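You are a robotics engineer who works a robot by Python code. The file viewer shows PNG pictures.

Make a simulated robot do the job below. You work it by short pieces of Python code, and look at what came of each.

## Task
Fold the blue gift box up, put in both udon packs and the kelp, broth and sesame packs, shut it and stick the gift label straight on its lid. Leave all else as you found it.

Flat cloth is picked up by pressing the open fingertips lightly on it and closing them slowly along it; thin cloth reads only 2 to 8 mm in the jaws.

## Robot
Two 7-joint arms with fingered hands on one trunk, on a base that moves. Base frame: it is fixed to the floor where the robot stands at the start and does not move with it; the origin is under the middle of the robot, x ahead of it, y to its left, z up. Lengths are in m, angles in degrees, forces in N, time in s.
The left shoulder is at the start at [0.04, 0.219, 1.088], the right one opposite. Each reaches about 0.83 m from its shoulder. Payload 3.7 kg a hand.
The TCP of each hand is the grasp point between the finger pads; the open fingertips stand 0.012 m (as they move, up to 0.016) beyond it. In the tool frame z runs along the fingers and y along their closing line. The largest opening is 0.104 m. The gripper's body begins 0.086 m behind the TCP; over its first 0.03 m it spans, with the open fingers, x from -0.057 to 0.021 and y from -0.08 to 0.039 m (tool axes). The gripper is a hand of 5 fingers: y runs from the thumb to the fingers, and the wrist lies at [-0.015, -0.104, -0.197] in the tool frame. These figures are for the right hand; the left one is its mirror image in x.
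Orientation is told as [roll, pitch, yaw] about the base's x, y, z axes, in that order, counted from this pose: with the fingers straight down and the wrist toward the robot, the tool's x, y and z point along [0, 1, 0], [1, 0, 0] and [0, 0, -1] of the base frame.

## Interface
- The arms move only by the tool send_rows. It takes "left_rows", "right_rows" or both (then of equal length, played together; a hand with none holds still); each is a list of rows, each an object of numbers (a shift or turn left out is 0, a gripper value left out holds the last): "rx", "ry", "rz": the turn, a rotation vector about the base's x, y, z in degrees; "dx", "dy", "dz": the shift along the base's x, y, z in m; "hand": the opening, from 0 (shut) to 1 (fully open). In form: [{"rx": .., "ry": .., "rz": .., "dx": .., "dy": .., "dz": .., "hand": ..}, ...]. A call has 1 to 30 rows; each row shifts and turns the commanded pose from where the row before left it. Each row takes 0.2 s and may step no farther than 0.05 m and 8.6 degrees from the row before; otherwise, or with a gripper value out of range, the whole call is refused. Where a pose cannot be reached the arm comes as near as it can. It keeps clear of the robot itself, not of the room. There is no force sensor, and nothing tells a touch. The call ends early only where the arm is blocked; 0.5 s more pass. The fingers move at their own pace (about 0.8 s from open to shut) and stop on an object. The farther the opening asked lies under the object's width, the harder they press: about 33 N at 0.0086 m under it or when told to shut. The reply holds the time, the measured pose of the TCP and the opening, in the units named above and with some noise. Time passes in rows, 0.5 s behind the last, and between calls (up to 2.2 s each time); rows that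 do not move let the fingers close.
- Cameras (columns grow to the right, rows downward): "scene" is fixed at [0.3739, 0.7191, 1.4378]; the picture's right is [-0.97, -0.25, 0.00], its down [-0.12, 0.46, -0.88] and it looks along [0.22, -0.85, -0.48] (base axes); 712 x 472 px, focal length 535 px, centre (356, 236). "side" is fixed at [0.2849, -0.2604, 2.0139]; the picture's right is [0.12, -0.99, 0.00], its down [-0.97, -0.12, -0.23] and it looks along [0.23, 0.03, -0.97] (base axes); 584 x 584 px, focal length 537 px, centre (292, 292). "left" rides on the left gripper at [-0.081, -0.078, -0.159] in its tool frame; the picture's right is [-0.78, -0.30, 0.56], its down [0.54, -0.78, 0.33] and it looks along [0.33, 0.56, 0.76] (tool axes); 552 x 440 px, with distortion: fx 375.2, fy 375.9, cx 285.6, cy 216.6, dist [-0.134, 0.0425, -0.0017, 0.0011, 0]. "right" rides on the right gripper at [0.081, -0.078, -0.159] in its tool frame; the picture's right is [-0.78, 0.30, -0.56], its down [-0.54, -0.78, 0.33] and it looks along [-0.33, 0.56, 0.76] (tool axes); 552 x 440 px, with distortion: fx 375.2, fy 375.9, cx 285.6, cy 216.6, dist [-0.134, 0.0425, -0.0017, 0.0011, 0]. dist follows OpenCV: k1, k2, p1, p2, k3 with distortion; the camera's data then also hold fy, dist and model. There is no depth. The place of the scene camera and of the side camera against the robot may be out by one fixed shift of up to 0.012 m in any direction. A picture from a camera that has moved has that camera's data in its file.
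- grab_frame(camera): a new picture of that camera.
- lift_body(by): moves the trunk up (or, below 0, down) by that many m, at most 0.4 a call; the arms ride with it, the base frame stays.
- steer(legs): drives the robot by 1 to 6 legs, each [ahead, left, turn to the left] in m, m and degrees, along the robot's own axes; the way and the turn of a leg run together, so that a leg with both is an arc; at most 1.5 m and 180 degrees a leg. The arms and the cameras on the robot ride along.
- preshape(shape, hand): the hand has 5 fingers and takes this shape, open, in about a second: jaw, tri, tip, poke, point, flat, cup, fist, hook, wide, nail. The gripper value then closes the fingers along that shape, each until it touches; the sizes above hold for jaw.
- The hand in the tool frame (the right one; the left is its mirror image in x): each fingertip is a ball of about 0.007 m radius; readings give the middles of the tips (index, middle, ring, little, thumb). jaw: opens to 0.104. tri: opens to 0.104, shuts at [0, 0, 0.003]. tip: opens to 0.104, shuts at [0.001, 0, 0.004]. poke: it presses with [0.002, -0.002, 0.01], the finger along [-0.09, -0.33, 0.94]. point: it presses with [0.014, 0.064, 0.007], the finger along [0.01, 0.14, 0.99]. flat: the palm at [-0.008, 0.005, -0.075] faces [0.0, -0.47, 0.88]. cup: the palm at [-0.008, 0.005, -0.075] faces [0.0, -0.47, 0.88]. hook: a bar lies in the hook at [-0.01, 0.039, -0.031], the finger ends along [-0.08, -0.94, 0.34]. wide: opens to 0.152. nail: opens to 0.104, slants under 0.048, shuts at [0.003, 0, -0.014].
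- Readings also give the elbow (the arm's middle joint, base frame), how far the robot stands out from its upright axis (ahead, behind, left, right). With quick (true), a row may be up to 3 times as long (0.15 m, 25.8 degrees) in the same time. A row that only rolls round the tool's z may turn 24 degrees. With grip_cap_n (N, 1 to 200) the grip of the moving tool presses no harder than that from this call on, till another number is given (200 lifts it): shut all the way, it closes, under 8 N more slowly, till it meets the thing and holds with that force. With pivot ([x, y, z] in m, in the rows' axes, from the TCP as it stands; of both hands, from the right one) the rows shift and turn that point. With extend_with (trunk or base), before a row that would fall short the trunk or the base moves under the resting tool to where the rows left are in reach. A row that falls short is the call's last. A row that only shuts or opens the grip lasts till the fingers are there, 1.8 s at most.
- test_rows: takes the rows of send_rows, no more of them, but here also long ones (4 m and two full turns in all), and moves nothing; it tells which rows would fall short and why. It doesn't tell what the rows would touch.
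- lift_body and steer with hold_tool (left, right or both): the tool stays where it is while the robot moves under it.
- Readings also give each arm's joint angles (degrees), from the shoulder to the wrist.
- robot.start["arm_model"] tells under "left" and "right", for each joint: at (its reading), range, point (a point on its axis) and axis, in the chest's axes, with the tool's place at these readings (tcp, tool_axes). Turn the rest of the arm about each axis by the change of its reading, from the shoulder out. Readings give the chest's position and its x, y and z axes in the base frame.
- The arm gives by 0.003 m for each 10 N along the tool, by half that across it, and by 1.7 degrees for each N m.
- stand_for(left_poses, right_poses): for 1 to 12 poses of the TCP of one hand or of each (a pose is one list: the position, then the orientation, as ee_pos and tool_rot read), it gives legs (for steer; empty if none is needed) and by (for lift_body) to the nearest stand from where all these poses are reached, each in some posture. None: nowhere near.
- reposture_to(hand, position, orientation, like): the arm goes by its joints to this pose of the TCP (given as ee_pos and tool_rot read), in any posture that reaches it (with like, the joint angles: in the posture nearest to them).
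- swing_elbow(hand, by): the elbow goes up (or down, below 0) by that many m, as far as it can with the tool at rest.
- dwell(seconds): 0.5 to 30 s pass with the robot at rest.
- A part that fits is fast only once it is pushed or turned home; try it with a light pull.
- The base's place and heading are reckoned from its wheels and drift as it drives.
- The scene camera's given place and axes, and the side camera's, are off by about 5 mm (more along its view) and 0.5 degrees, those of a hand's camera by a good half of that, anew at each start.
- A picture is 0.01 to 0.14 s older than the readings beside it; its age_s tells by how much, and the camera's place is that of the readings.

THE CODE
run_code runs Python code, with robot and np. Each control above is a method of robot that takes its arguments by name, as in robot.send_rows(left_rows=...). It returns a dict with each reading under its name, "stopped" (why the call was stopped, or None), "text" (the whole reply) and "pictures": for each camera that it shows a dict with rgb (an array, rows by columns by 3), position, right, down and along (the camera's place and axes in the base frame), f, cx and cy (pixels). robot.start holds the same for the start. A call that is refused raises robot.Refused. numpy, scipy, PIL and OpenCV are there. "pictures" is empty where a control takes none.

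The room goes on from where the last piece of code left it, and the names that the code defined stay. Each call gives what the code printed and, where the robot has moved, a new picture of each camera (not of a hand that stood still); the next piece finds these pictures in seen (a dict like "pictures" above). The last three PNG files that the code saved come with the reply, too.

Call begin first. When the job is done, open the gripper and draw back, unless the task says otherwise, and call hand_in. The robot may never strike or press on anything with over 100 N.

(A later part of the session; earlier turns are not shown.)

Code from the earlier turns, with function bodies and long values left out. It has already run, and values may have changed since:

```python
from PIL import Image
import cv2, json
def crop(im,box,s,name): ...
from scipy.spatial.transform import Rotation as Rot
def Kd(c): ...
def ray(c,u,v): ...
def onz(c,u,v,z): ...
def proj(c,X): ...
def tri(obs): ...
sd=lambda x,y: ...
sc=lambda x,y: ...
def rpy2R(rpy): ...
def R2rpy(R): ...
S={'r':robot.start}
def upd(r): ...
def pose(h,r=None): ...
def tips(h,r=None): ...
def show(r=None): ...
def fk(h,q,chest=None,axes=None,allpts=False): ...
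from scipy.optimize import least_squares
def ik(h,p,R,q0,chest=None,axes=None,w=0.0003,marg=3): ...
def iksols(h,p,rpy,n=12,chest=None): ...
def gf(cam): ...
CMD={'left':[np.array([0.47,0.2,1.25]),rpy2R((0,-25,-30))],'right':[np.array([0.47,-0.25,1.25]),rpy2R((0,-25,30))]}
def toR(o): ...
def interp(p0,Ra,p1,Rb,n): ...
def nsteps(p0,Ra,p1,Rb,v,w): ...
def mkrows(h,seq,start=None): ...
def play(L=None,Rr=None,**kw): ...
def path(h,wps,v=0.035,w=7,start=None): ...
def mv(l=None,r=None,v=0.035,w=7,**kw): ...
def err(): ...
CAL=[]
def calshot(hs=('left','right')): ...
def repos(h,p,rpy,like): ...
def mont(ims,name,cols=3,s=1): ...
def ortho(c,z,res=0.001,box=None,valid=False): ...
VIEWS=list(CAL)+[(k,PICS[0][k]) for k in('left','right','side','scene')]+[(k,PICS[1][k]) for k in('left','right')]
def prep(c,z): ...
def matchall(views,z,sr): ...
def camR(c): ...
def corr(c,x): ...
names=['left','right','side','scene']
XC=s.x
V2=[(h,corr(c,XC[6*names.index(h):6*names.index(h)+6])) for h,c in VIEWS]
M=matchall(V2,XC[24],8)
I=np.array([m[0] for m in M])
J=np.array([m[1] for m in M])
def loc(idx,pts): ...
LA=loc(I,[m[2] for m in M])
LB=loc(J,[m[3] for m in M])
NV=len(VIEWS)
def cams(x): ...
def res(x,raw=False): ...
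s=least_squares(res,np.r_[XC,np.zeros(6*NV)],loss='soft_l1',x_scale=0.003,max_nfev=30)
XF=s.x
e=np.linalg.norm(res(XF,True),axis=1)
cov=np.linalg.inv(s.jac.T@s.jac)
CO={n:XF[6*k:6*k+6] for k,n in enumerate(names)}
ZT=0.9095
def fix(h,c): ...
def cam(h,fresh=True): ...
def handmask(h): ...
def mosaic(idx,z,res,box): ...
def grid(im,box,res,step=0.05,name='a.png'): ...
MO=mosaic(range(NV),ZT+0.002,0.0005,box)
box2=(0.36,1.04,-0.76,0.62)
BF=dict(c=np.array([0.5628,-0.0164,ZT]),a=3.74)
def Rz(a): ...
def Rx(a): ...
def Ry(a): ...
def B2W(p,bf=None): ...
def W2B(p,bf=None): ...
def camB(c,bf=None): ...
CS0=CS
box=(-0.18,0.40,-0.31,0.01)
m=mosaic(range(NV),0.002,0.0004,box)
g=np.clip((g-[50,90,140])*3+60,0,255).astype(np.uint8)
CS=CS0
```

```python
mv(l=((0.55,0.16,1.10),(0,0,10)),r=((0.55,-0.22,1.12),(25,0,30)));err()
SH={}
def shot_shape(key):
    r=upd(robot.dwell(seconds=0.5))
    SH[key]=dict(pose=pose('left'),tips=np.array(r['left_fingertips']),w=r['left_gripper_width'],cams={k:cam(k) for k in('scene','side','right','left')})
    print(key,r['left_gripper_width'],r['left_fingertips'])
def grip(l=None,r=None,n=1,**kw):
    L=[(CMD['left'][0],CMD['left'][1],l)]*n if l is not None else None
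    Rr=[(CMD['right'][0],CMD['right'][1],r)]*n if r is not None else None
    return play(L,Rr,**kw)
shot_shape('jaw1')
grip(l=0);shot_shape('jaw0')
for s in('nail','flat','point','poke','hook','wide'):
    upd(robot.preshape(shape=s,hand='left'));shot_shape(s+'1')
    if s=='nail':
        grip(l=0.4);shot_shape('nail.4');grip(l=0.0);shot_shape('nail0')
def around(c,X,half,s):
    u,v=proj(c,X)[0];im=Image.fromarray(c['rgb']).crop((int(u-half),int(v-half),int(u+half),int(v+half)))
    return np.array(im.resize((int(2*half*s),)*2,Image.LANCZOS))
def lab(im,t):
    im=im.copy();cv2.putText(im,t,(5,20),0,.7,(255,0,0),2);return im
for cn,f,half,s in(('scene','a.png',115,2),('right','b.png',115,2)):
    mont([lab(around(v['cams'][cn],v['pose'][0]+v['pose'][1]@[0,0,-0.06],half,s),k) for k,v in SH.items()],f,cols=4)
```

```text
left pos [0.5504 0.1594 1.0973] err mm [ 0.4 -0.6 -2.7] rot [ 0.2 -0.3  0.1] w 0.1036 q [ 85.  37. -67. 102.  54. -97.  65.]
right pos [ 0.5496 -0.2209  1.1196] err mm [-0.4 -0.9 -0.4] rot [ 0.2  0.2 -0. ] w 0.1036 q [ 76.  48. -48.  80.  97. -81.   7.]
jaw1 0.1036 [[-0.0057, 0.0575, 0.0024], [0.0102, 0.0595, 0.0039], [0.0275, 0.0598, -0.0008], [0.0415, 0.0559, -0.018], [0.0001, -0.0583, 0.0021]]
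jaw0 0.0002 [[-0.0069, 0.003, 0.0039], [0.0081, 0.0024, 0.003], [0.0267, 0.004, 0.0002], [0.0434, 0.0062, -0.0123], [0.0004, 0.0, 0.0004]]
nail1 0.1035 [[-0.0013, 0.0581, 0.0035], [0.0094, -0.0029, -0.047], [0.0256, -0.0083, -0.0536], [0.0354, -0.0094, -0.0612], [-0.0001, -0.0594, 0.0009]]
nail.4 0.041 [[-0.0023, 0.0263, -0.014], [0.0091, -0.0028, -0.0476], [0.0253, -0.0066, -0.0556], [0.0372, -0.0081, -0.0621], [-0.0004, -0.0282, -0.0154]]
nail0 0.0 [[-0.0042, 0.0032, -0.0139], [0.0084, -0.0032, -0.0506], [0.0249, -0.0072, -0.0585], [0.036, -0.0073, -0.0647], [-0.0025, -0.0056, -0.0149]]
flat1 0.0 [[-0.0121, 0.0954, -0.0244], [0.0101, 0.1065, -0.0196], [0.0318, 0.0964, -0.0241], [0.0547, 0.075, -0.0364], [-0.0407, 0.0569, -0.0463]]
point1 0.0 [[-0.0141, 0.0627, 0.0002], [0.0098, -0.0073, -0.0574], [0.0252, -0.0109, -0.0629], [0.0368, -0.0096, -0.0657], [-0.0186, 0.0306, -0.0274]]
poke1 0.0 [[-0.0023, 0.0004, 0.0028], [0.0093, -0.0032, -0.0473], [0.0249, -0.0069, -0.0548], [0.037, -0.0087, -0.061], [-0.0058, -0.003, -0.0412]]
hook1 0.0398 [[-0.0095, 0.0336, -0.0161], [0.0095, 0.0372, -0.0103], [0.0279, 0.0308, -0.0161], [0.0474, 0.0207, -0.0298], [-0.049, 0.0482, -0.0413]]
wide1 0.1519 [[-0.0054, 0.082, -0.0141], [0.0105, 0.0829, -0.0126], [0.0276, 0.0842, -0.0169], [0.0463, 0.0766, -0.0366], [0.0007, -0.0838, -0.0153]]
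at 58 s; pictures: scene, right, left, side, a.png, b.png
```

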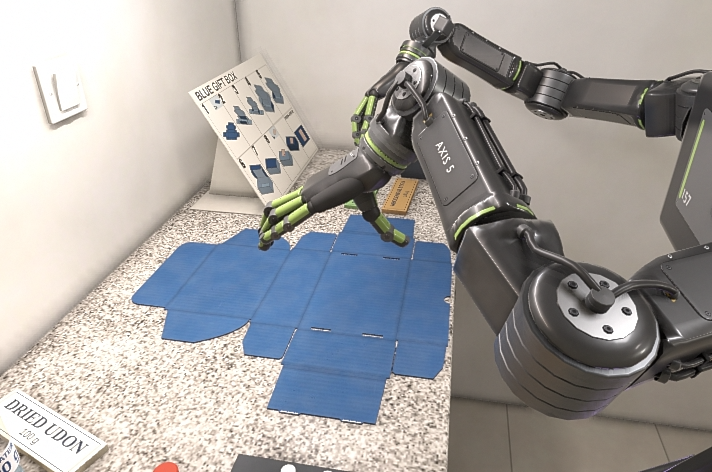

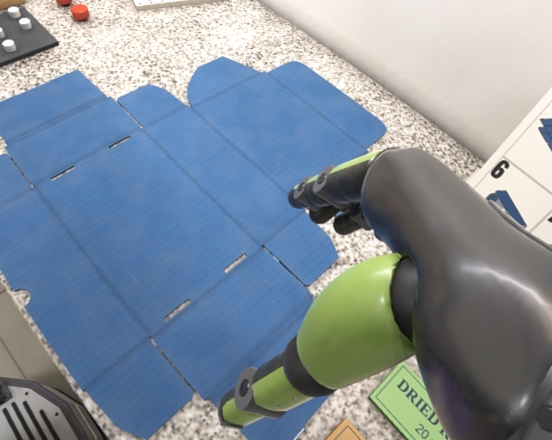

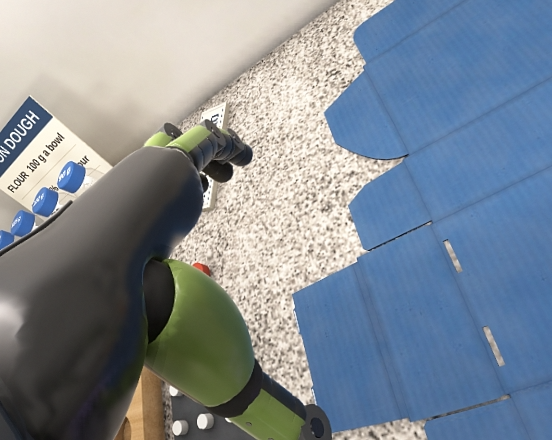

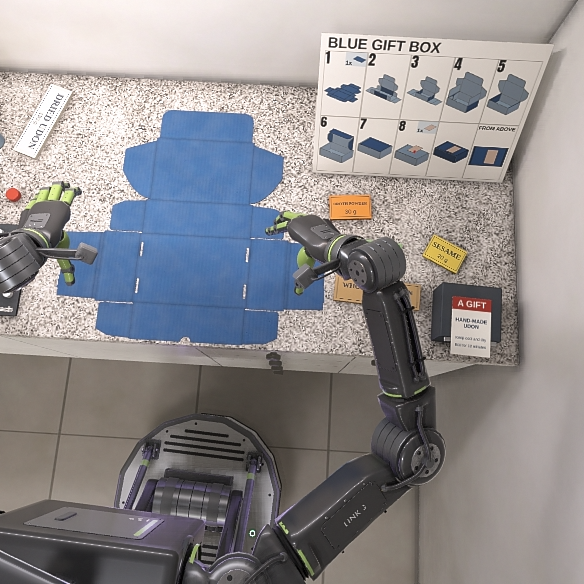

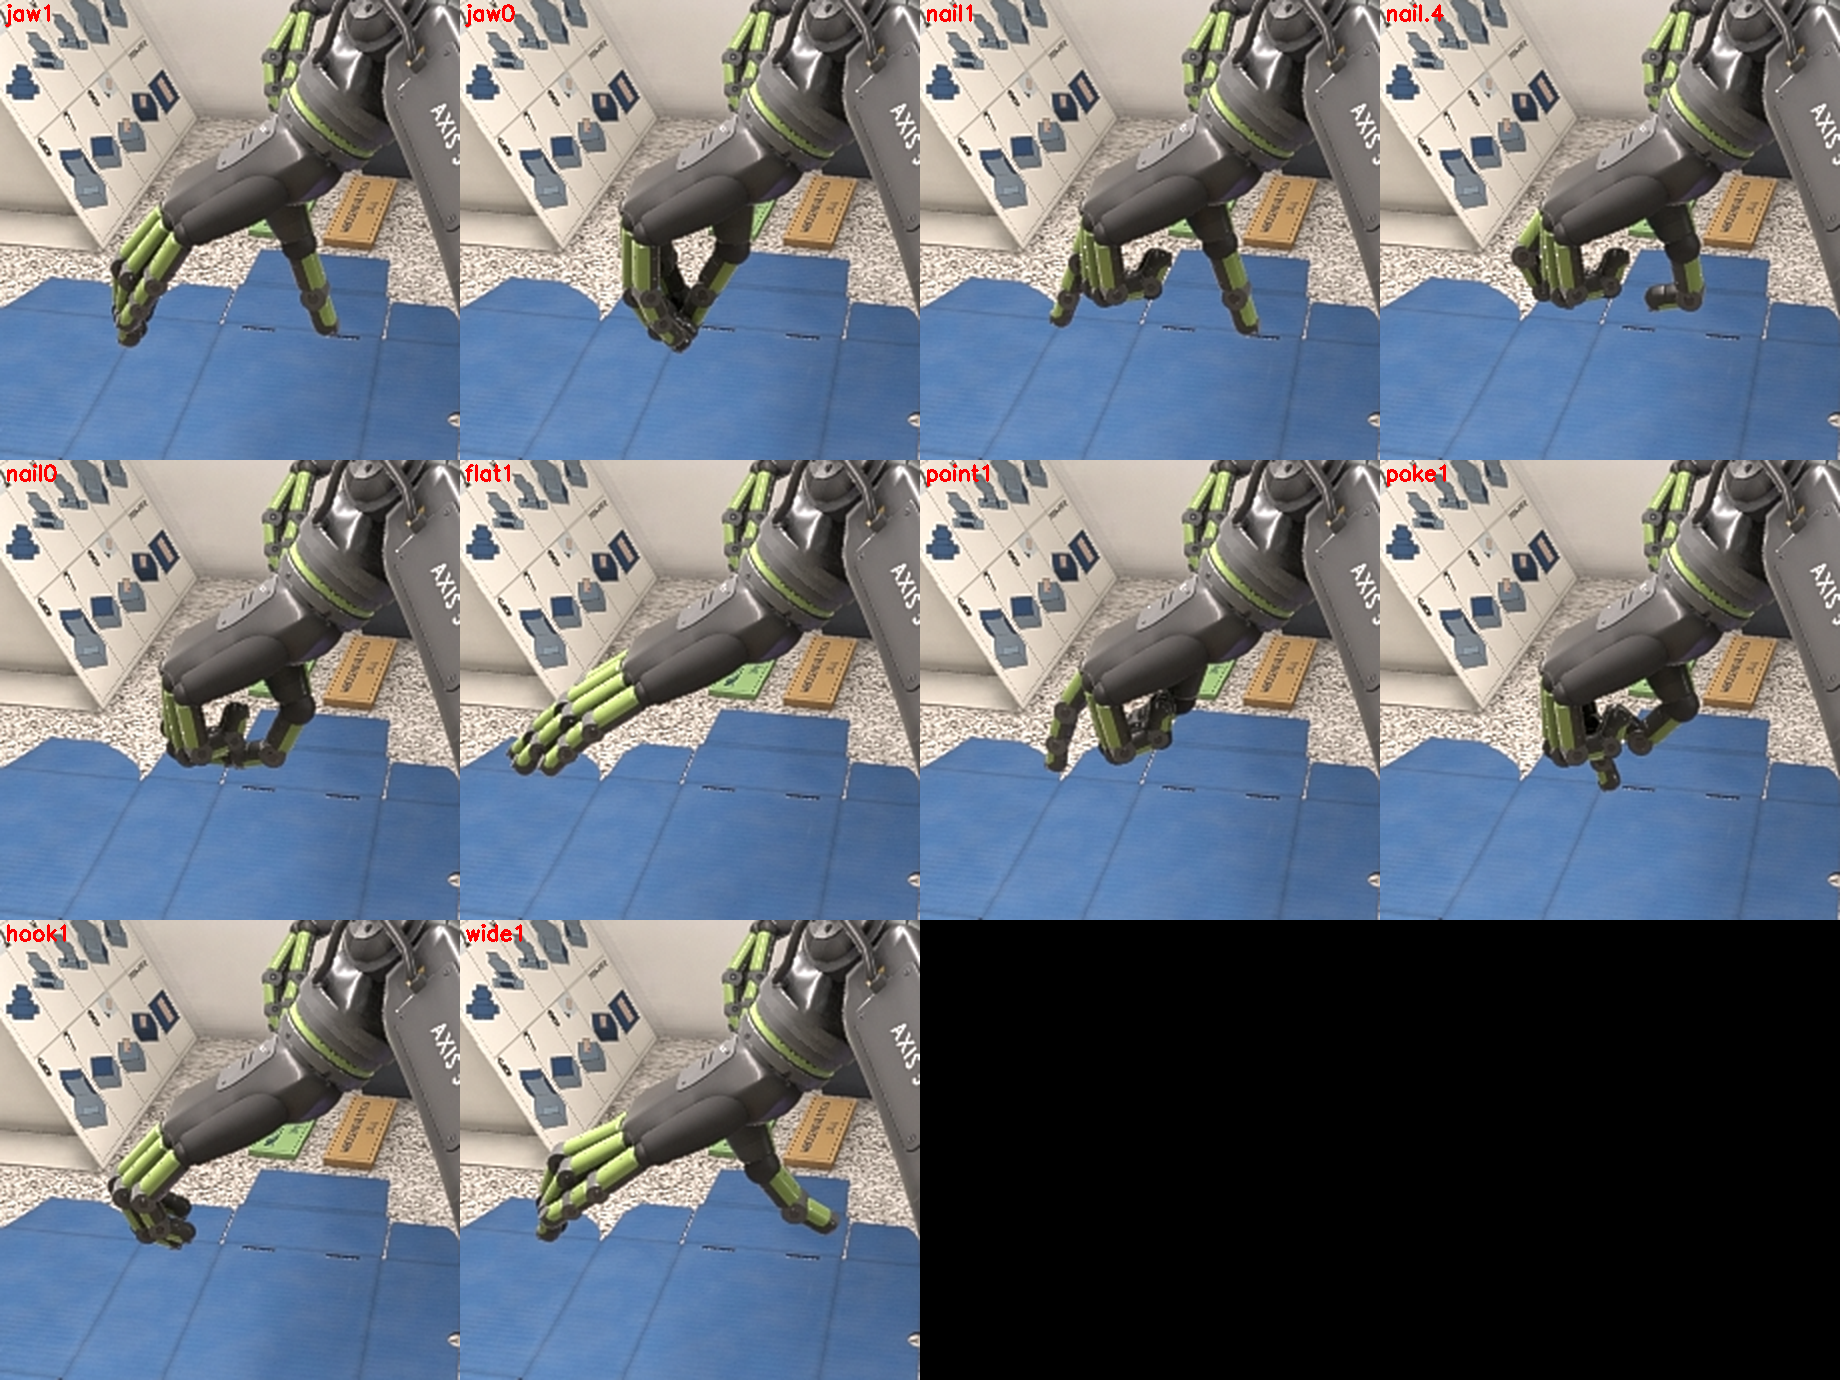

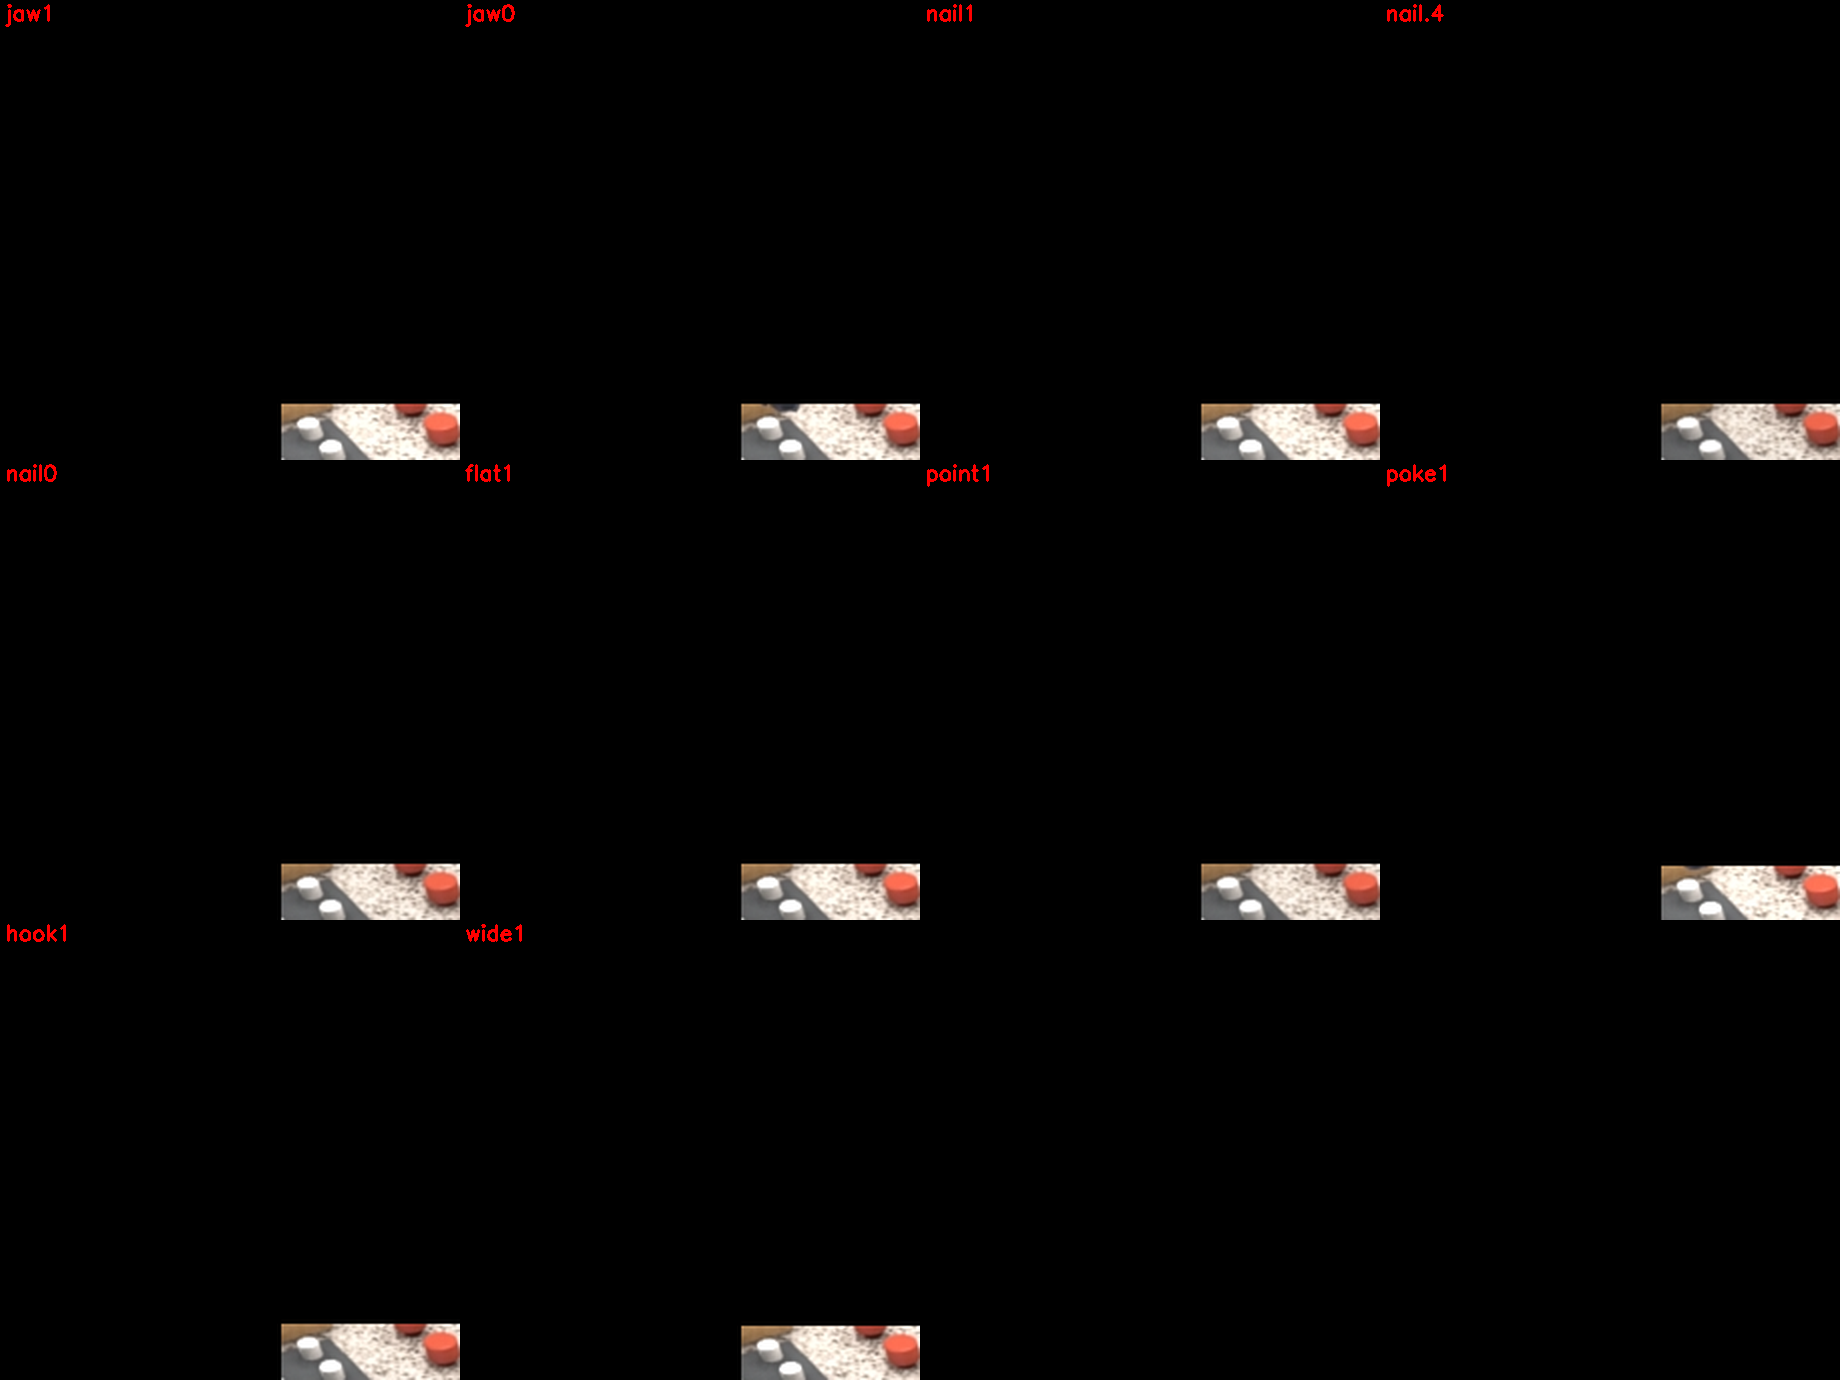

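```python
def camtool(h):
    p,R=pose(h);c=cam(h);return R.T@(c['position']-p),R.T@camR(c)
upd(robot.dwell(seconds=0.5))
CT={h:camtool(h) for h in('left','right')}
def lookpose(h,X,rpy,d,px):
    R=toR(rpy);v=np.array([(px[0]-285.6)/375*1.03,(px[1]-216.6)/375*1.03,1]);v/=np.linalg.norm(v)
    r=R@CT[h][1]@v
    return np.array(X)-d*r-R@CT[h][0],r
upd(robot.preshape(shape='jaw',hand='left'))
upd(robot.preshape(shape='fist',hand='right'))
p,r_=lookpose('right',(0.55,0.13,1.13),(0,-45,80),0.27,(150,130));print(p,r_)
print(ik('right',p,rpy2R((0,-45,80)),S['r']['right_joint angles']))
print(robot.test_rows(right_rows=mkrows('right',path('right',[(p,(0,-45,80))])))['text'])
```

```text
[0.6312 0.0134 1.116 ] [ 0.0947  0.9806 -0.1714]
(array([ 67.8306,  12.7972, -35.3645,  51.3778, 111.6171, -66.0723, -65.4082]), np.float64(2.5380622892069e-06))
every row is in reach
right fingertips at the last pose, as now bent (base frame): [[0.618, -0.028, 1.15], [0.632, -0.032, 1.15], [0.647, -0.039, 1.15], [0.659, -0.043, 1.151], [0.612, 0.017, 1.145]]
at 61 s; pictures: scene, right, left, side
```

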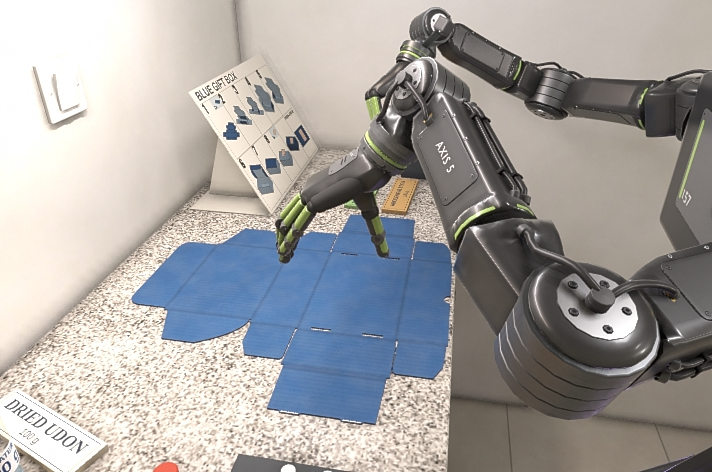

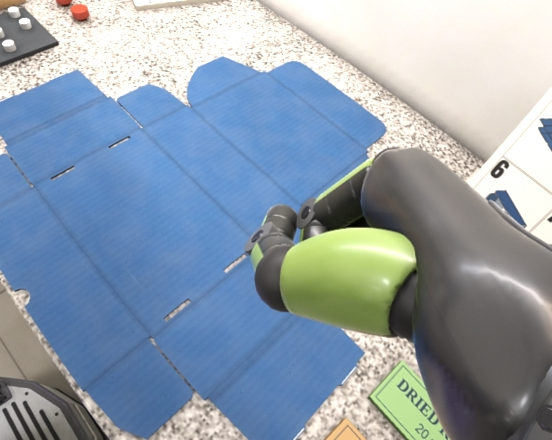

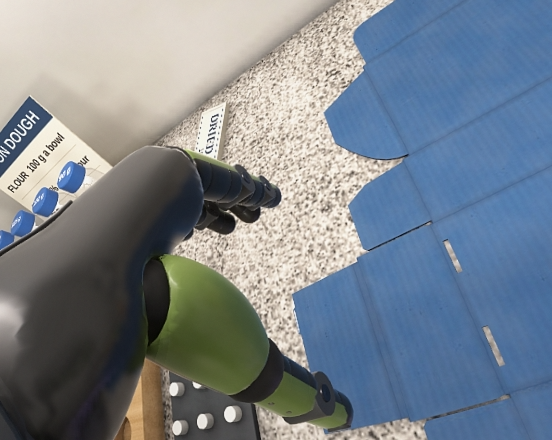

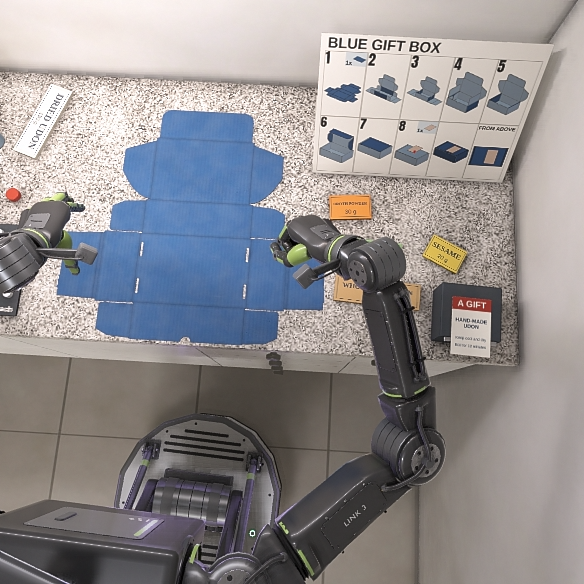

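```python
p,r_=lookpose('right',(0.55,0.16,1.13),(0,-50,85),0.27,(150,130))
mv(l=((0.55,0.16,1.10),(0,0,0)),r=(p,(0,-50,85)));err()
def toolview(c,pz,xoff=0,res=0.0005,yr=(-0.10,0.12),zr=(-0.13,0.03)):
    p,R=pz;ys=np.arange(yr[0],yr[1],res);zs=np.arange(zr[0],zr[1],res);ZZ,YY=np.meshgrid(zs,ys,indexing='ij')
    pts=p+np.stack([np.full(ZZ.size,xoff),YY.ravel(),ZZ.ravel()],1)@R.T
    uv=proj(c,pts).astype(np.float32)
    im=cv2.remap(c['rgb'],uv[:,0].reshape(ZZ.shape),uv[:,1].reshape(ZZ.shape),cv2.INTER_CUBIC)
    im=(255*(im/255.)**0.6).astype(np.uint8)
    for y in np.arange(np.ceil(yr[0]/.02)*.02,yr[1],0.02):
        for z in np.arange(np.ceil(zr[0]/.02)*.02,zr[1],0.02):
            cv2.circle(im,(int(round((y-yr[0])/res)),int(round((z-zr[0])/res))),3 if abs(y)+abs(z)<1e-6 else 1,(255,0,0),-1)
    return im
SH={}
def shot_shape(key):
    r=upd(robot.dwell(seconds=0.5))
    SH[key]=dict(pose=pose('left'),tips=np.array(r['left_fingertips']),w=r['left_gripper_width'],cams={k:cam(k) for k in('scene','side','right','left')})
shot_shape('jaw1');grip(l=0.5);shot_shape('jaw.5');grip(l=0);shot_shape('jaw0')
upd(robot.preshape(shape='tip',hand='left'));grip(l=0.3);shot_shape('tip.3')
upd(robot.preshape(shape='nail',hand='left'));grip(l=0.45);shot_shape('nail.45');grip(l=0.0);shot_shape('nail0')
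for s in('flat','point','wide'):
    upd(robot.preshape(shape=s,hand='left'));shot_shape(s)
mont([lab(toolview(v['cams']['right'],v['pose']),k) for k,v in SH.items()],'a.png',cols=3)
```

```text
left pos [0.5512 0.1598 1.0997] err mm [ 1.2 -0.2 -0.3] rot [0.3 0.  0.1] w 0.0988 q [ 85.  39. -65. 102.  58. -92.  55.]
right pos [0.6415 0.0512 1.1059] err mm [ 0.3 -1.3 -1.4] rot [-0.1  0.2  0. ] w 0.0 q [ 72.   3. -31.  32. 114. -72. -79.]
at 84 s; pictures: scene, right, left, side, a.png
```

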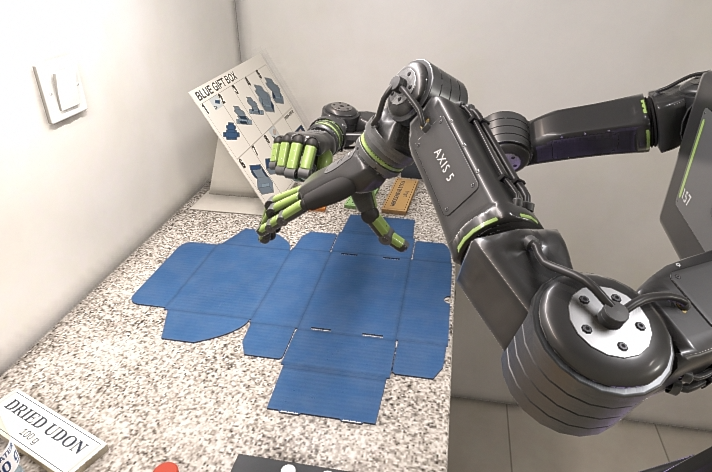

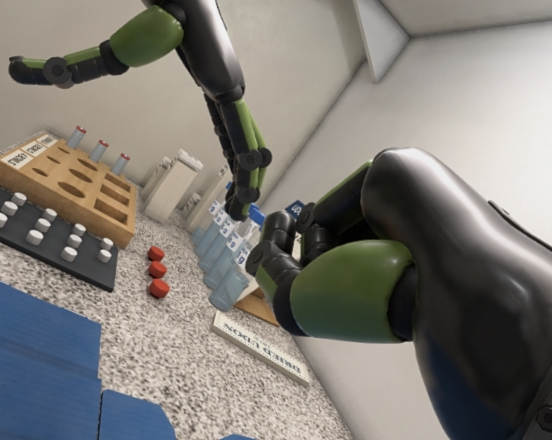

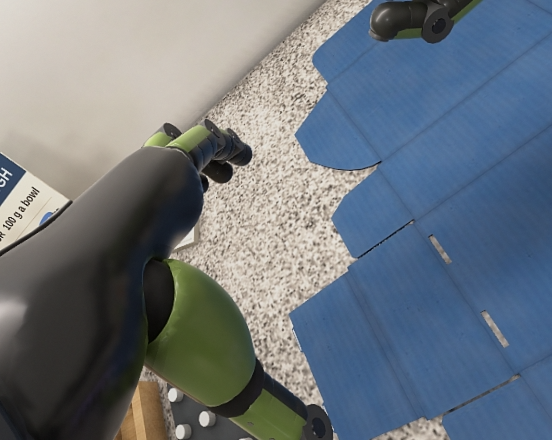

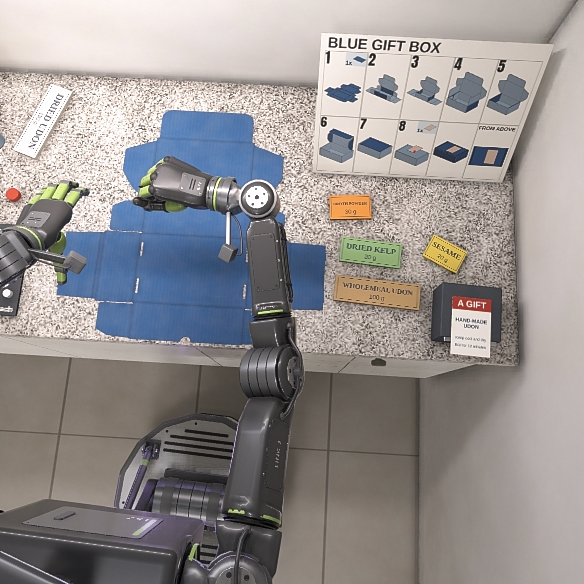

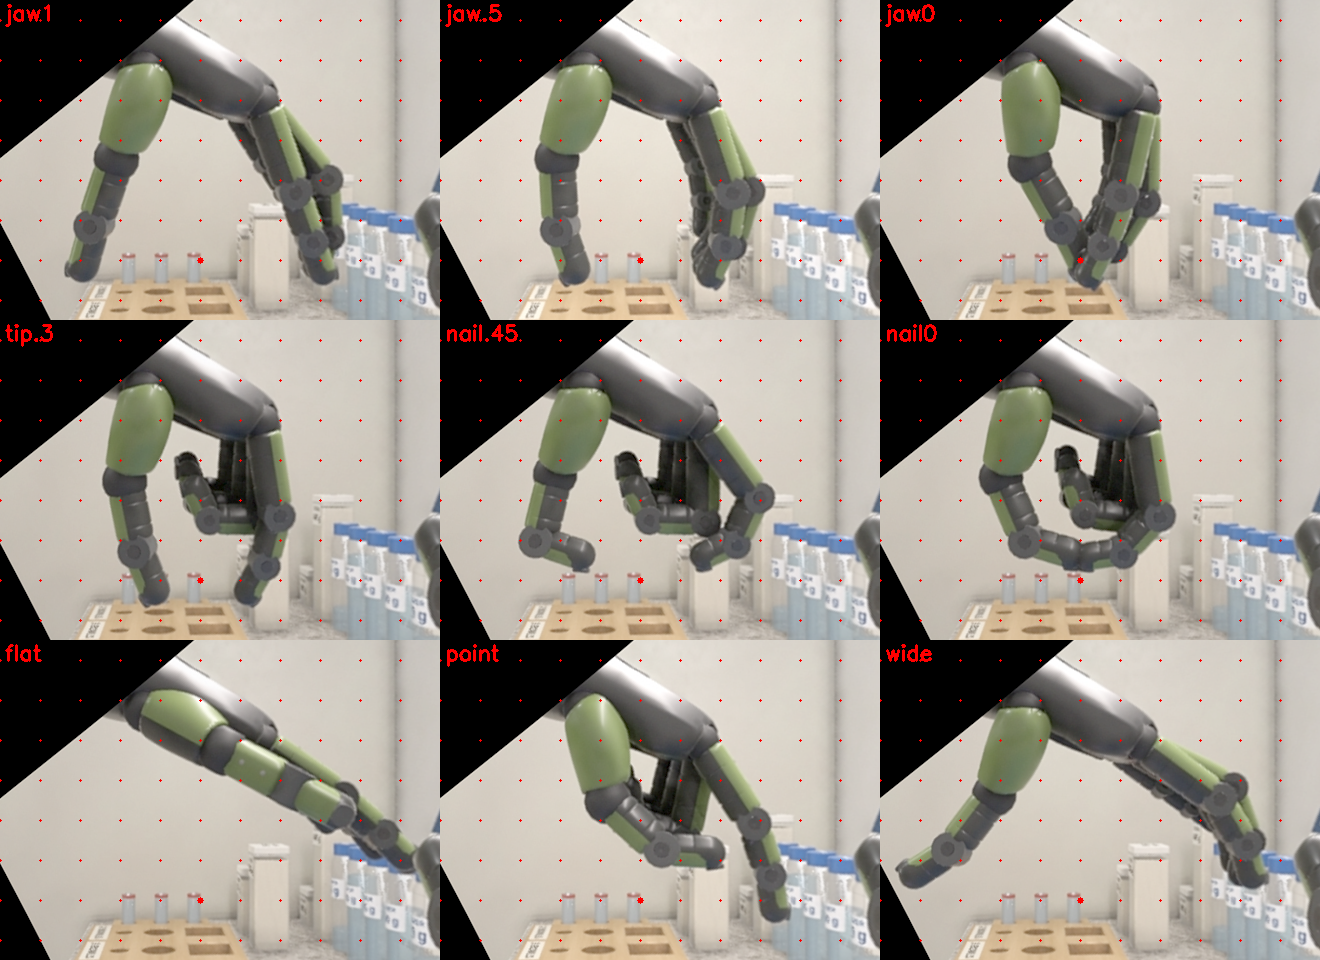

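```python
TH=0.0015
def mir(poly,s): return [(u,v*s) for u,v in poly]
PAN={'base':dict(par=None,poly=[(-.0768,-.1205),(.0768,-.1205),(.0768,.1205),(-.0768,.1205)]),
 'F':dict(par='base',p=(-.0768,0),ax=(0,1,0),poly=[(-.0768,-.1172),(-.0768,.1172),(-.154,.1172),(-.154,.0105),(-.147,.008),(-.1435,0),(-.147,-.008),(-.154,-.0105),(-.154,-.1172)]),
 'B':dict(par='base',p=(.0768,0),ax=(0,-1,0),poly=[(.0768,-.1175),(.0768,.1175),(.155,.1175),(.155,-.1175)]),
 'L':dict(par='B',p=(.155,0),ax=(0,-1,0),poly=[(.155,-.109),(.155,.109),(.304,.109),(.304,-.109)]),
 'T':dict(par='L',p=(.304,0),ax=(0,-1,0),poly=[(.304,-.105),(.304,.105),(.355,.104),(.369,.098),(.375,.085),(.375,-.085),(.369,-.098),(.355,-.104)])}
for n,s in(('l',1),('r',-1)):
    PAN['eF'+n]=dict(par='F',p=(0,.1172*s),ax=(s,0,0),poly=mir([(-.080,.1172),(-.080,.186),(-.084,.190),(-.137,.190),(-.149,.165),(-.152,.1172)],s))
    PAN['eB'+n]=dict(par='B',p=(0,.1175*s),ax=(s,0,0),poly=mir([(.080,.1175),(.080,.186),(.084,.190),(.136,.190),(.148,.165),(.152,.1175)],s))
    PAN['S'+n]=dict(par='base',p=(0,.1205*s),ax=(s,0,0),poly=mir([(-.078,.1205),(.078,.1205),(.078,.1995),(-.078,.1995)],s))
    PAN['R'+n]=dict(par='S'+n,p=(0,.1995*s),ax=(s,0,0),poly=mir([(-.074,.1995),(.074,.1995),(.074,.206),(-.074,.206)],s))
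    PAN['I'+n]=dict(par='R'+n,p=(0,.206*s),ax=(s,0,0),poly=mir([(-.074,.206),(.074,.206),(.0705,.2815),(.055,.2815),(.054,.285),(.027,.285),(.026,.2815),(-.026,.2815),(-.027,.285),(-.054,.285),(-.055,.2815),(-.0705,.2815)],s))
    PAN['D'+n]=dict(par='L',p=(0,.109*s),ax=(s,0,0),poly=mir([(.157,.109),(.160,.122),(.167,.135),(.180,.149),(.198,.163),(.220,.178),(.272,.178),(.296,.109)],s))
ANG={k:0. for k in PAN if k!='base'}
def panT(ang=None,bf=None):
    ang=ang or ANG;bf=bf or BF;T={'base':(Rz(bf['a'])@Ry(bf.get('p',0))@Rx(bf.get('r',0)),bf['c']+[0,0,TH/2])}
    for k,d in PAN.items():
        if k=='base': continue
        R,t=T[d['par']];Ri=Rot.from_rotvec(np.radians(ang[k])*np.array(d['ax'],float)).as_matrix();p=np.r_[d['p'],0]
        T[k]=(R@Ri,R@(p-Ri@p)+t)
    return T
def ppt(k,u,v,n=0,ang=None,bf=None):
    R,t=panT(ang,bf)[k];return R@[u,v,n]+t
def polys(ang=None,bf=None):
    T=panT(ang,bf);return {k:np.c_[np.array(d['poly']),np.zeros(len(d['poly']))]@T[k][0].T+T[k][1] for k,d in PAN.items()}
def dens(pl,n=6):
    q=np.roll(pl,-1,0);return (pl[:,None]+(q-pl)[:,None]*np.linspace(0,1,n,endpoint=False)[None,:,None]).reshape(-1,3)
def overlay(c,box=None,s=2,ang=None,bf=None,keys=None,gam=0.8,pts=None):
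    H,W=c['rgb'].shape[:2];box=box or(0,0,W,H)
    im=np.array(Image.fromarray(c['rgb']).crop(box).resize((int((box[2]-box[0])*s),int((box[3]-box[1])*s)),Image.LANCZOS))
    im=(255*(im/255.)**gam).astype(np.uint8)
    for k,pl in polys(ang,bf).items():
        if keys is not None and k not in keys: continue
        d=dens(pl);dd=d-c['position'];ok=(dd@c['along']>0.02)&(np.linalg.norm(dd,axis=1)<1.7*(dd@c['along']))
        uv=((proj(c,d)+.5-box[:2])*s-.5)
        for i in range(len(d)):
            j=(i+1)%len(d)
            if ok[i] and ok[j]: cv2.line(im,tuple(int(x) for x in uv[i]*16),tuple(int(x) for x in uv[j]*16),(255,60,0),1,cv2.LINE_AA,4)
    if pts is not None:
        for q in((proj(c,pts)+.5-box[:2])*s-.5): cv2.circle(im,(int(q[0]),int(q[1])),3,(255,255,0),-1)
    return im
# capsule model (left tool frame; x mirrored for right): lists of (a,b,r)
def chain(pts,r): return [(pts[i],pts[i+1],r if np.isscalar(r) else r[i]) for i in range(len(pts)-1)]
BODY=[((x,-.035,-.115),(x,.028,-.083),.016) for x in(-.004,.018,.038)]+[((.0145,-.045,-.118),(.0145,-.0715,-.153),.034),((.0145,-.0715,-.153),(.015,-.104,-.197),.042),((-.081,-.078,-.159),(-.088,-.092,-.178),.028),((-.081,-.085,-.17),(0,-.07,-.15),.01)]
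FX=[-.006,.010,.027,.043];MC=[(-.008,.034,-.08),(.010,.038,-.08),(.028,.034,-.082),(.045,.024,-.087)]
def fing(i,yz,x=None): 
    x=FX[i] if x is None else x
    return chain([MC[i]]+[(MC[i][0]+(x-MC[i][0])*(k+1)/3,y,z) for k,(y,z) in enumerate(yz)],[.009,.0085,.0075])
def thumb(yz,xs=(0,0,0)): return chain([(-.004,-.028,-.095)]+[(x,y,z) for x,(y,z) in zip(xs,yz)],[.015,.0095,.008])
CURL=fing(1,[(.033,-.029),(.005,-.03),(-.003,-.048)])+fing(2,[(.028,-.034),(.002,-.036),(-.007,-.055)])+fing(3,[(.018,-.043),(0,-.045),(-.008,-.062)],.037)
def jawm(g):
    L=lambda a,b,c: tuple(np.array([np.interp(g,[0,.5,1],[a[k],b[k],c[k]]) for k in(0,1)]))
    return thumb([L((-.023,-.046),(-.042,-.05),(-.0415,-.05)),L((-.009,-.016),(-.042,-.016),(-.055,-.0165)),L((-.004,.002),(-.033,.003),(-.059,.003))])+\
     fing(0,[L((.02,-.033),(.046,-.034),(.047,-.0335)),L((.011,-.007),(.043,-.007),(.0565,-.0085)),L((.005,.004),(.033,.004),(.058,.003))])+\
     fing(1,[L((.033,-.03),(.055,-.035),(.063,-.04)),L((.016,-.006),(.046,-.008),(.065,-.012)),L((.005,.004),(.033,.004),(.059,.004))])+\
     fing(2,[L((.027,-.034),(.048,-.037),(.055,-.04)),L((.014,-.009),(.043,-.011),(.06,-.015)),L((.005,0),(.033,0),(.06,0))])+\
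     fing(3,[L((.018,-.043),(.036,-.047),(.042,-.05)),L((.012,-.025),(.035,-.028),(.05,-.032)),L((.007,-.012),(.032,-.015),(.056,-.018))])
def tipm(g):
    j=jawm(g);return j[:6]+CURL
SHM={'jaw':jawm,'tip':tipm,
 'point':lambda g:thumb([(-.017,-.049),(.01,-.025),(.031,-.027)],(-.012,-.016,-.0186))+fing(0,[(.057,-.038),(.065,-.012),(.064,.001)],-.014)+CURL,
 'flat':lambda g:thumb([(.011,-.075),(.04,-.058),(.057,-.046)],(-.032,-.038,-.041))+fing(0,[(.062,-.053),(.082,-.035),(.0954,-.0244)],-.012)+fing(1,[(.072,-.052),(.093,-.033),(.1065,-.0196)])+fing(2,[(.065,-.054),(.084,-.035),(.0964,-.024)],.032)+fing(3,[(.05,-.062),(.064,-.047),(.075,-.0364)],.055),
 'wide':lambda g:thumb([(-.041,-.049),(-.066,-.025),(-.084,-.015)])+fing(0,[(.07,-.051),(.083,-.028),(.083,-.014)])+fing(1,[(.077,-.057),(.086,-.03),(.083,-.0126)])+fing(2,[(.07,-.057),(.083,-.033),(.084,-.017)])+fing(3,[(.055,-.066),(.07,-.05),(.077,-.037)])}
def handpts(h,p,R,shape,g=1,q=None):
    pts=[];rs=[];tag=[]
    for k,(a,b,r) in enumerate(SHM[shape](g)+BODY):
        a=np.array(a,float);b=np.array(b,float);n=int(np.linalg.norm(b-a)/(0.6*r))+2
        pts+=list(np.linspace(a,b,n));rs+=[r]*n;tag+=[k]*n
    pts=np.array(pts)*([1,1,1] if h=='left' else [-1,1,1]);pts=pts@R.T+p
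    if q is not None:
        j=fk(h,q,allpts=True)[2];pts=np.r_[pts,np.linspace(j[5],j[3],12),np.linspace(j[3],j[1],10)];rs+=[.05]*22;tag+=[99]*22
    return pts,np.array(rs),np.array(tag)
def pdist(pts,k,T):
    R,t=T[k];l=(pts-t)@R;pl=np.array(PAN[k]['poly']);q=np.roll(pl,-1,0);d=q-pl
    w=l[:,None,:2]-pl[None];tt=np.clip((w*d).sum(2)/(d*d).sum(1),0,1);de=np.linalg.norm(w-tt[:,:,None]*d,axis=2).min(1)
    y=l[:,1:2];cr=((pl[:,1]>y)!=(q[:,1]>y))&(l[:,0:1]<pl[:,0]+(y-pl[:,1])*d[:,0]/np.where(d[:,1]==0,1e-9,d[:,1]))
    de[cr.sum(1)%2==1]=0
    return np.hypot(de,l[:,2])-TH/2
TF=dict(c=BF['c'].copy(),a=BF['a'])  # counter frame: edge at u=-0.1613
PNAME=['th0','th1','th2','i0','i1','i2','m0','m1','m2','r0','r1','r2','l0','l1','l2','palm','palm','palm','flange','wrist','cam','camarm']
def pn(t): return PNAME[t] if t<99 else 'arm'
def clear(h,p,R,shape,g=1,ang=None,bf=None,other=None,thr=0.006,q=None):
    pts,rs,tag=handpts(h,p,R,shape,g,q);T=panT(ang,bf);out={}
    for k in PAN:
        d=pdist(pts,k,T)-rs;i=d.argmin()
        if d[i]<thr: out[k]=(round(d[i]*1000,1),pn(tag[i]))
    l=W2B(pts,TF);d=np.where((l[:,0]>-.1613)&(l[:,2]<0),l[:,2],np.hypot(np.maximum(-.1613-l[:,0],0),np.maximum(l[:,2],0)))-rs;i=d.argmin()
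    if d[i]<thr: out['table']=(round(d[i]*1000,1),pn(tag[i]))
    if other is not None:
        D=np.linalg.norm(pts[:,None]-other[0][None],axis=2)-rs[:,None]-other[1][None];i,j=np.unravel_index(D.argmin(),D.shape)
        if D.min()<0.03: out['other']=(round(D.min()*1000,1),pn(tag[i]),pn(other[2][j]))
    return {k:(float(v[0]),)+v[1:] for k,v in out.items()}
def RB(rpy,bf=None): return Rz((bf or BF)['a'])@rpy2R(rpy)
def at(h,X,R,tip):
    "TCP pose that puts tool point tip (left-hand coordinates) at world X"
    return (np.array(X,float)-R@(np.array(tip,float)*([1,1,1] if h=='left' else [-1,1,1])),R)
upd(robot.preshape(shape='jaw',hand='left'))
mv(r=((0.42,-0.2,1.10),(0,-25,10)))
mv(l=(B2W((0.0,0.03,0.08)),RB((0,0,-80))));err()
upd(robot.preshape(shape='flat',hand='right'))
c=cam('left');Image.fromarray(overlay(c,pts=tips('left'),s=1.6)).save('a.png')
```

```text
left pos [0.5619 0.0138 0.9885] err mm [ 1.1  0.3 -1. ] rot [0.  0.  0.3] w 0.1016 q [ 74.  20. -65.  72.  88. -71. -31.]
right pos [ 0.4375 -0.1786  1.1002] err mm [17.5 21.4  0.2] rot [ 1.6 -1.5  6. ] w 0.0 q [ 47.  62. -34. 144.  41. -74.  53.]
at 92 s; pictures: scene, right, left, side, a.png
```

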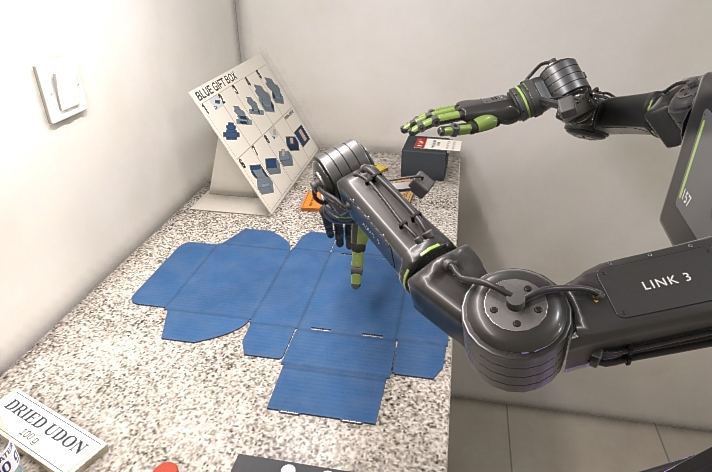

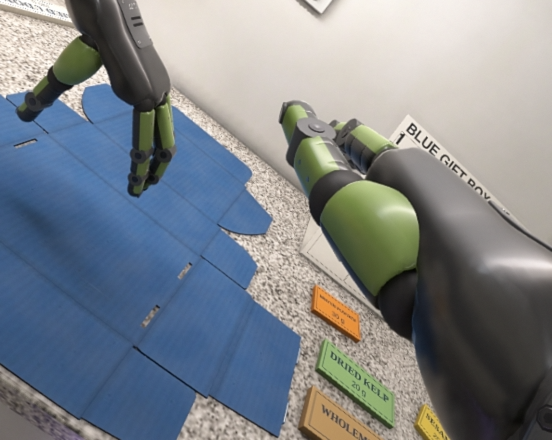

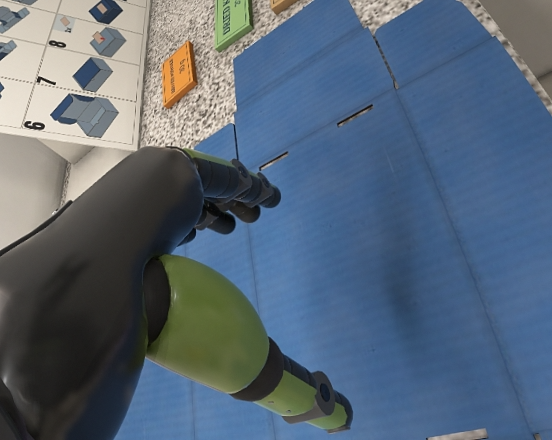

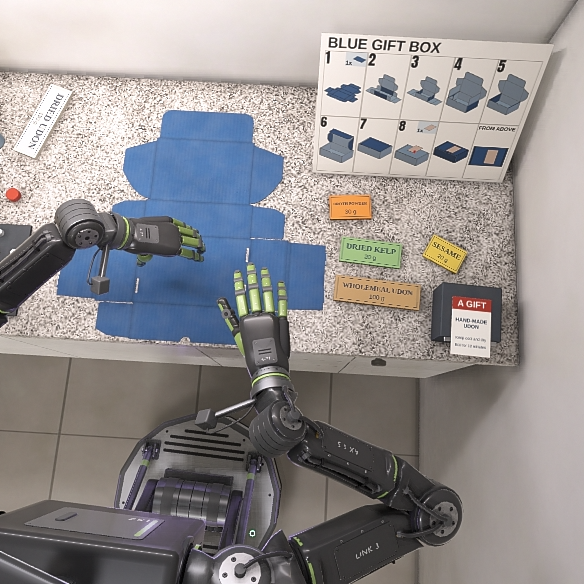

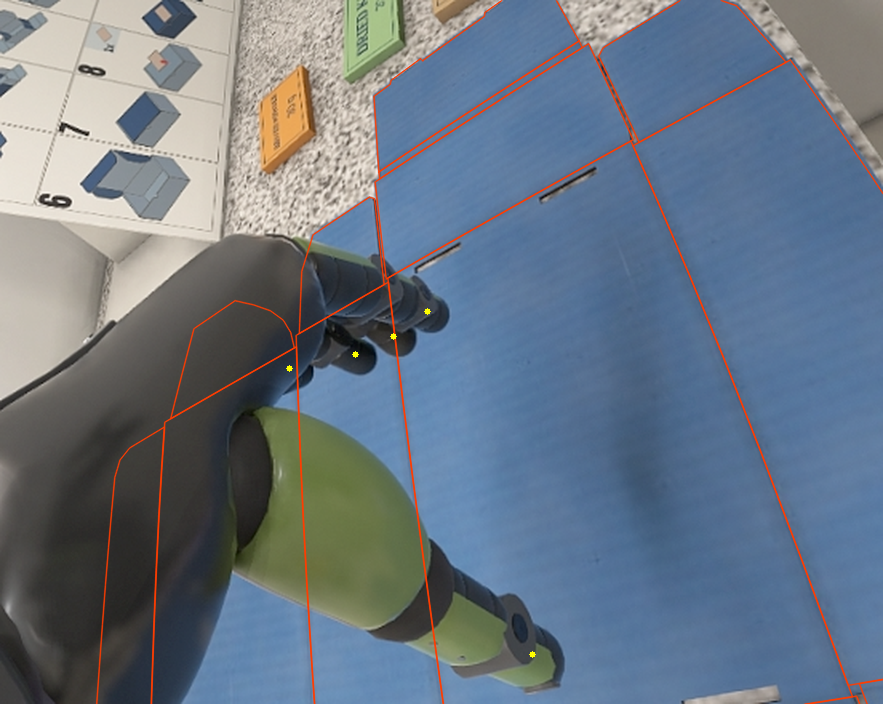

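```python
print(robot.test_rows(right_rows=[dict(dx=0.0)])['text'])
TIPF=(0.0101,0.1065,-0.0196);TIPP=(-0.0141,0.0635,0.0002)
def reach(h,p,R,q0=None,dx=0,dz=0):
    ch=np.array(S['r']['chest position'])+[dx,0,dz]
    q,e=ik(h,p,R,q0 if q0 is not None else [60,40,-55,100,60,-70,10],chest=ch)
    return q,e,fk(h,q,ch,allpts=True)[2]
for dx in(0,-0.15):
  for yaw in(0,30,50,70):
    for pit in(-10,-28):
        p,R=at('right',(0.376,-0.03,0.895),RB((0,pit,yaw)),TIPF)
        q,e,j=reach('right',p,R,dx=dx);print(dx,yaw,pit,p.round(2),q.round(0),round(e,4),'elbow',j[3].round(2),'wrist',j[5].round(2))
```

```text
every row is in reach
right fingertips at the last pose, as now bent (base frame): [[0.504, -0.149, 1.157], [0.521, -0.168, 1.155], [0.516, -0.191, 1.154], [0.498, -0.22, 1.154], [0.454, -0.131, 1.169]]
0 0 -10 [ 0.27 -0.03  0.86] [  18.   23.  -80.  138.  -26. -106.   69.] 0.0 elbow [ 0.14 -0.32  0.92] wrist [ 0.14 -0.05  1.03]
0 0 -28 [ 0.29 -0.03  0.83] [ 11.  27. -87. 127. -52. -90.  79.] 0.0 elbow [ 0.1  -0.34  0.92] wrist [ 0.11 -0.05  0.95]
0 30 -10 [ 0.29 -0.08  0.86] [  58.   51. -110.  141.   -5.  -64.   79.] 0.0153 elbow [ 0.22 -0.45  1.09] wrist [ 0.19 -0.17  1.02]
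0 30 -28 [ 0.3  -0.07  0.83] [-24.  36. -33. 133. -11. -31.  26.] 0.0 elbow [-0.05 -0.39  0.96] wrist [ 0.15 -0.18  0.95]
0 50 -10 [ 0.31 -0.11  0.86] [ 22.  62. -60. 137.  33. -43.  20.] 0.0 elbow [ 0.11 -0.49  1.06] wrist [ 0.24 -0.23  1.03]
0 50 -28 [ 0.32 -0.09  0.83] [ -3.  57. -44. 126.  33. -15.   3.] 0.0 elbow [ 0.05 -0.48  1.02] wrist [ 0.22 -0.25  0.95]
0 70 -10 [ 0.34 -0.12  0.86] [ 34.  63. -62. 123.  78. -39. -28.] 0.0 elbow [ 0.14 -0.49  1.08] wrist [ 0.31 -0.26  1.03]
0 70 -28 [ 0.34 -0.11  0.83] [ 10.  56. -43. 113. 107. -32. -70.] 0.0 elbow [ 0.09 -0.47  1.02] wrist [ 0.31 -0.29  0.95]
-0.15 0 -10 [ 0.27 -0.03  0.86] [ 32.  22. -66. 119.  -4. -90.  65.] 0.0 elbow [ 0.06 -0.32  0.96] wrist [ 0.14 -0.05  1.03]
-0.15 0 -28 [ 0.29 -0.03  0.83] [ 22.  24. -69. 113. -32. -74.  74.] 0.0 elbow [ 0.01 -0.33  0.93] wrist [ 0.11 -0.05  0.95]
-0.15 30 -10 [ 0.29 -0.08  0.86] [ 32.  42. -57. 120.  25. -58.  34.] 0.0 elbow [ 0.03 -0.42  1.  ] wrist [ 0.18 -0.17  1.03]
-0.15 30 -28 [ 0.3  -0.07  0.83] [ 10.  37. -43. 114.   8. -32.  28.] 0.0 elbow [-0.05 -0.4   0.95] wrist [ 0.15 -0.18  0.95]
-0.15 50 -10 [ 0.31 -0.11  0.86] [ 40.  48. -59. 109.  60. -44.  -3.] 0.0 elbow [ 0.04 -0.44  1.04] wrist [ 0.24 -0.23  1.03]
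-0.15 50 -28 [ 0.32 -0.09  0.83] [ 33.  50. -63. 102.  76. -14. -26.] 0.0 elbow [ 0.02 -0.45  1.03] wrist [ 0.22 -0.25  0.95]
-0.15 70 -10 [ 0.34 -0.12  0.86] [ 41.  41. -48.  91.  88. -58. -47.] 0.0 elbow [ 0.06 -0.41  1.03] wrist [ 0.31 -0.26  1.03]
-0.15 70 -28 [ 0.34 -0.11  0.83] [ 32.  39. -44.  81. 110. -49. -75.] 0.0 elbow [ 0.04 -0.4   0.99] wrist [ 0.31 -0.29  0.95]
at 92 s; pictures: scene, side
```

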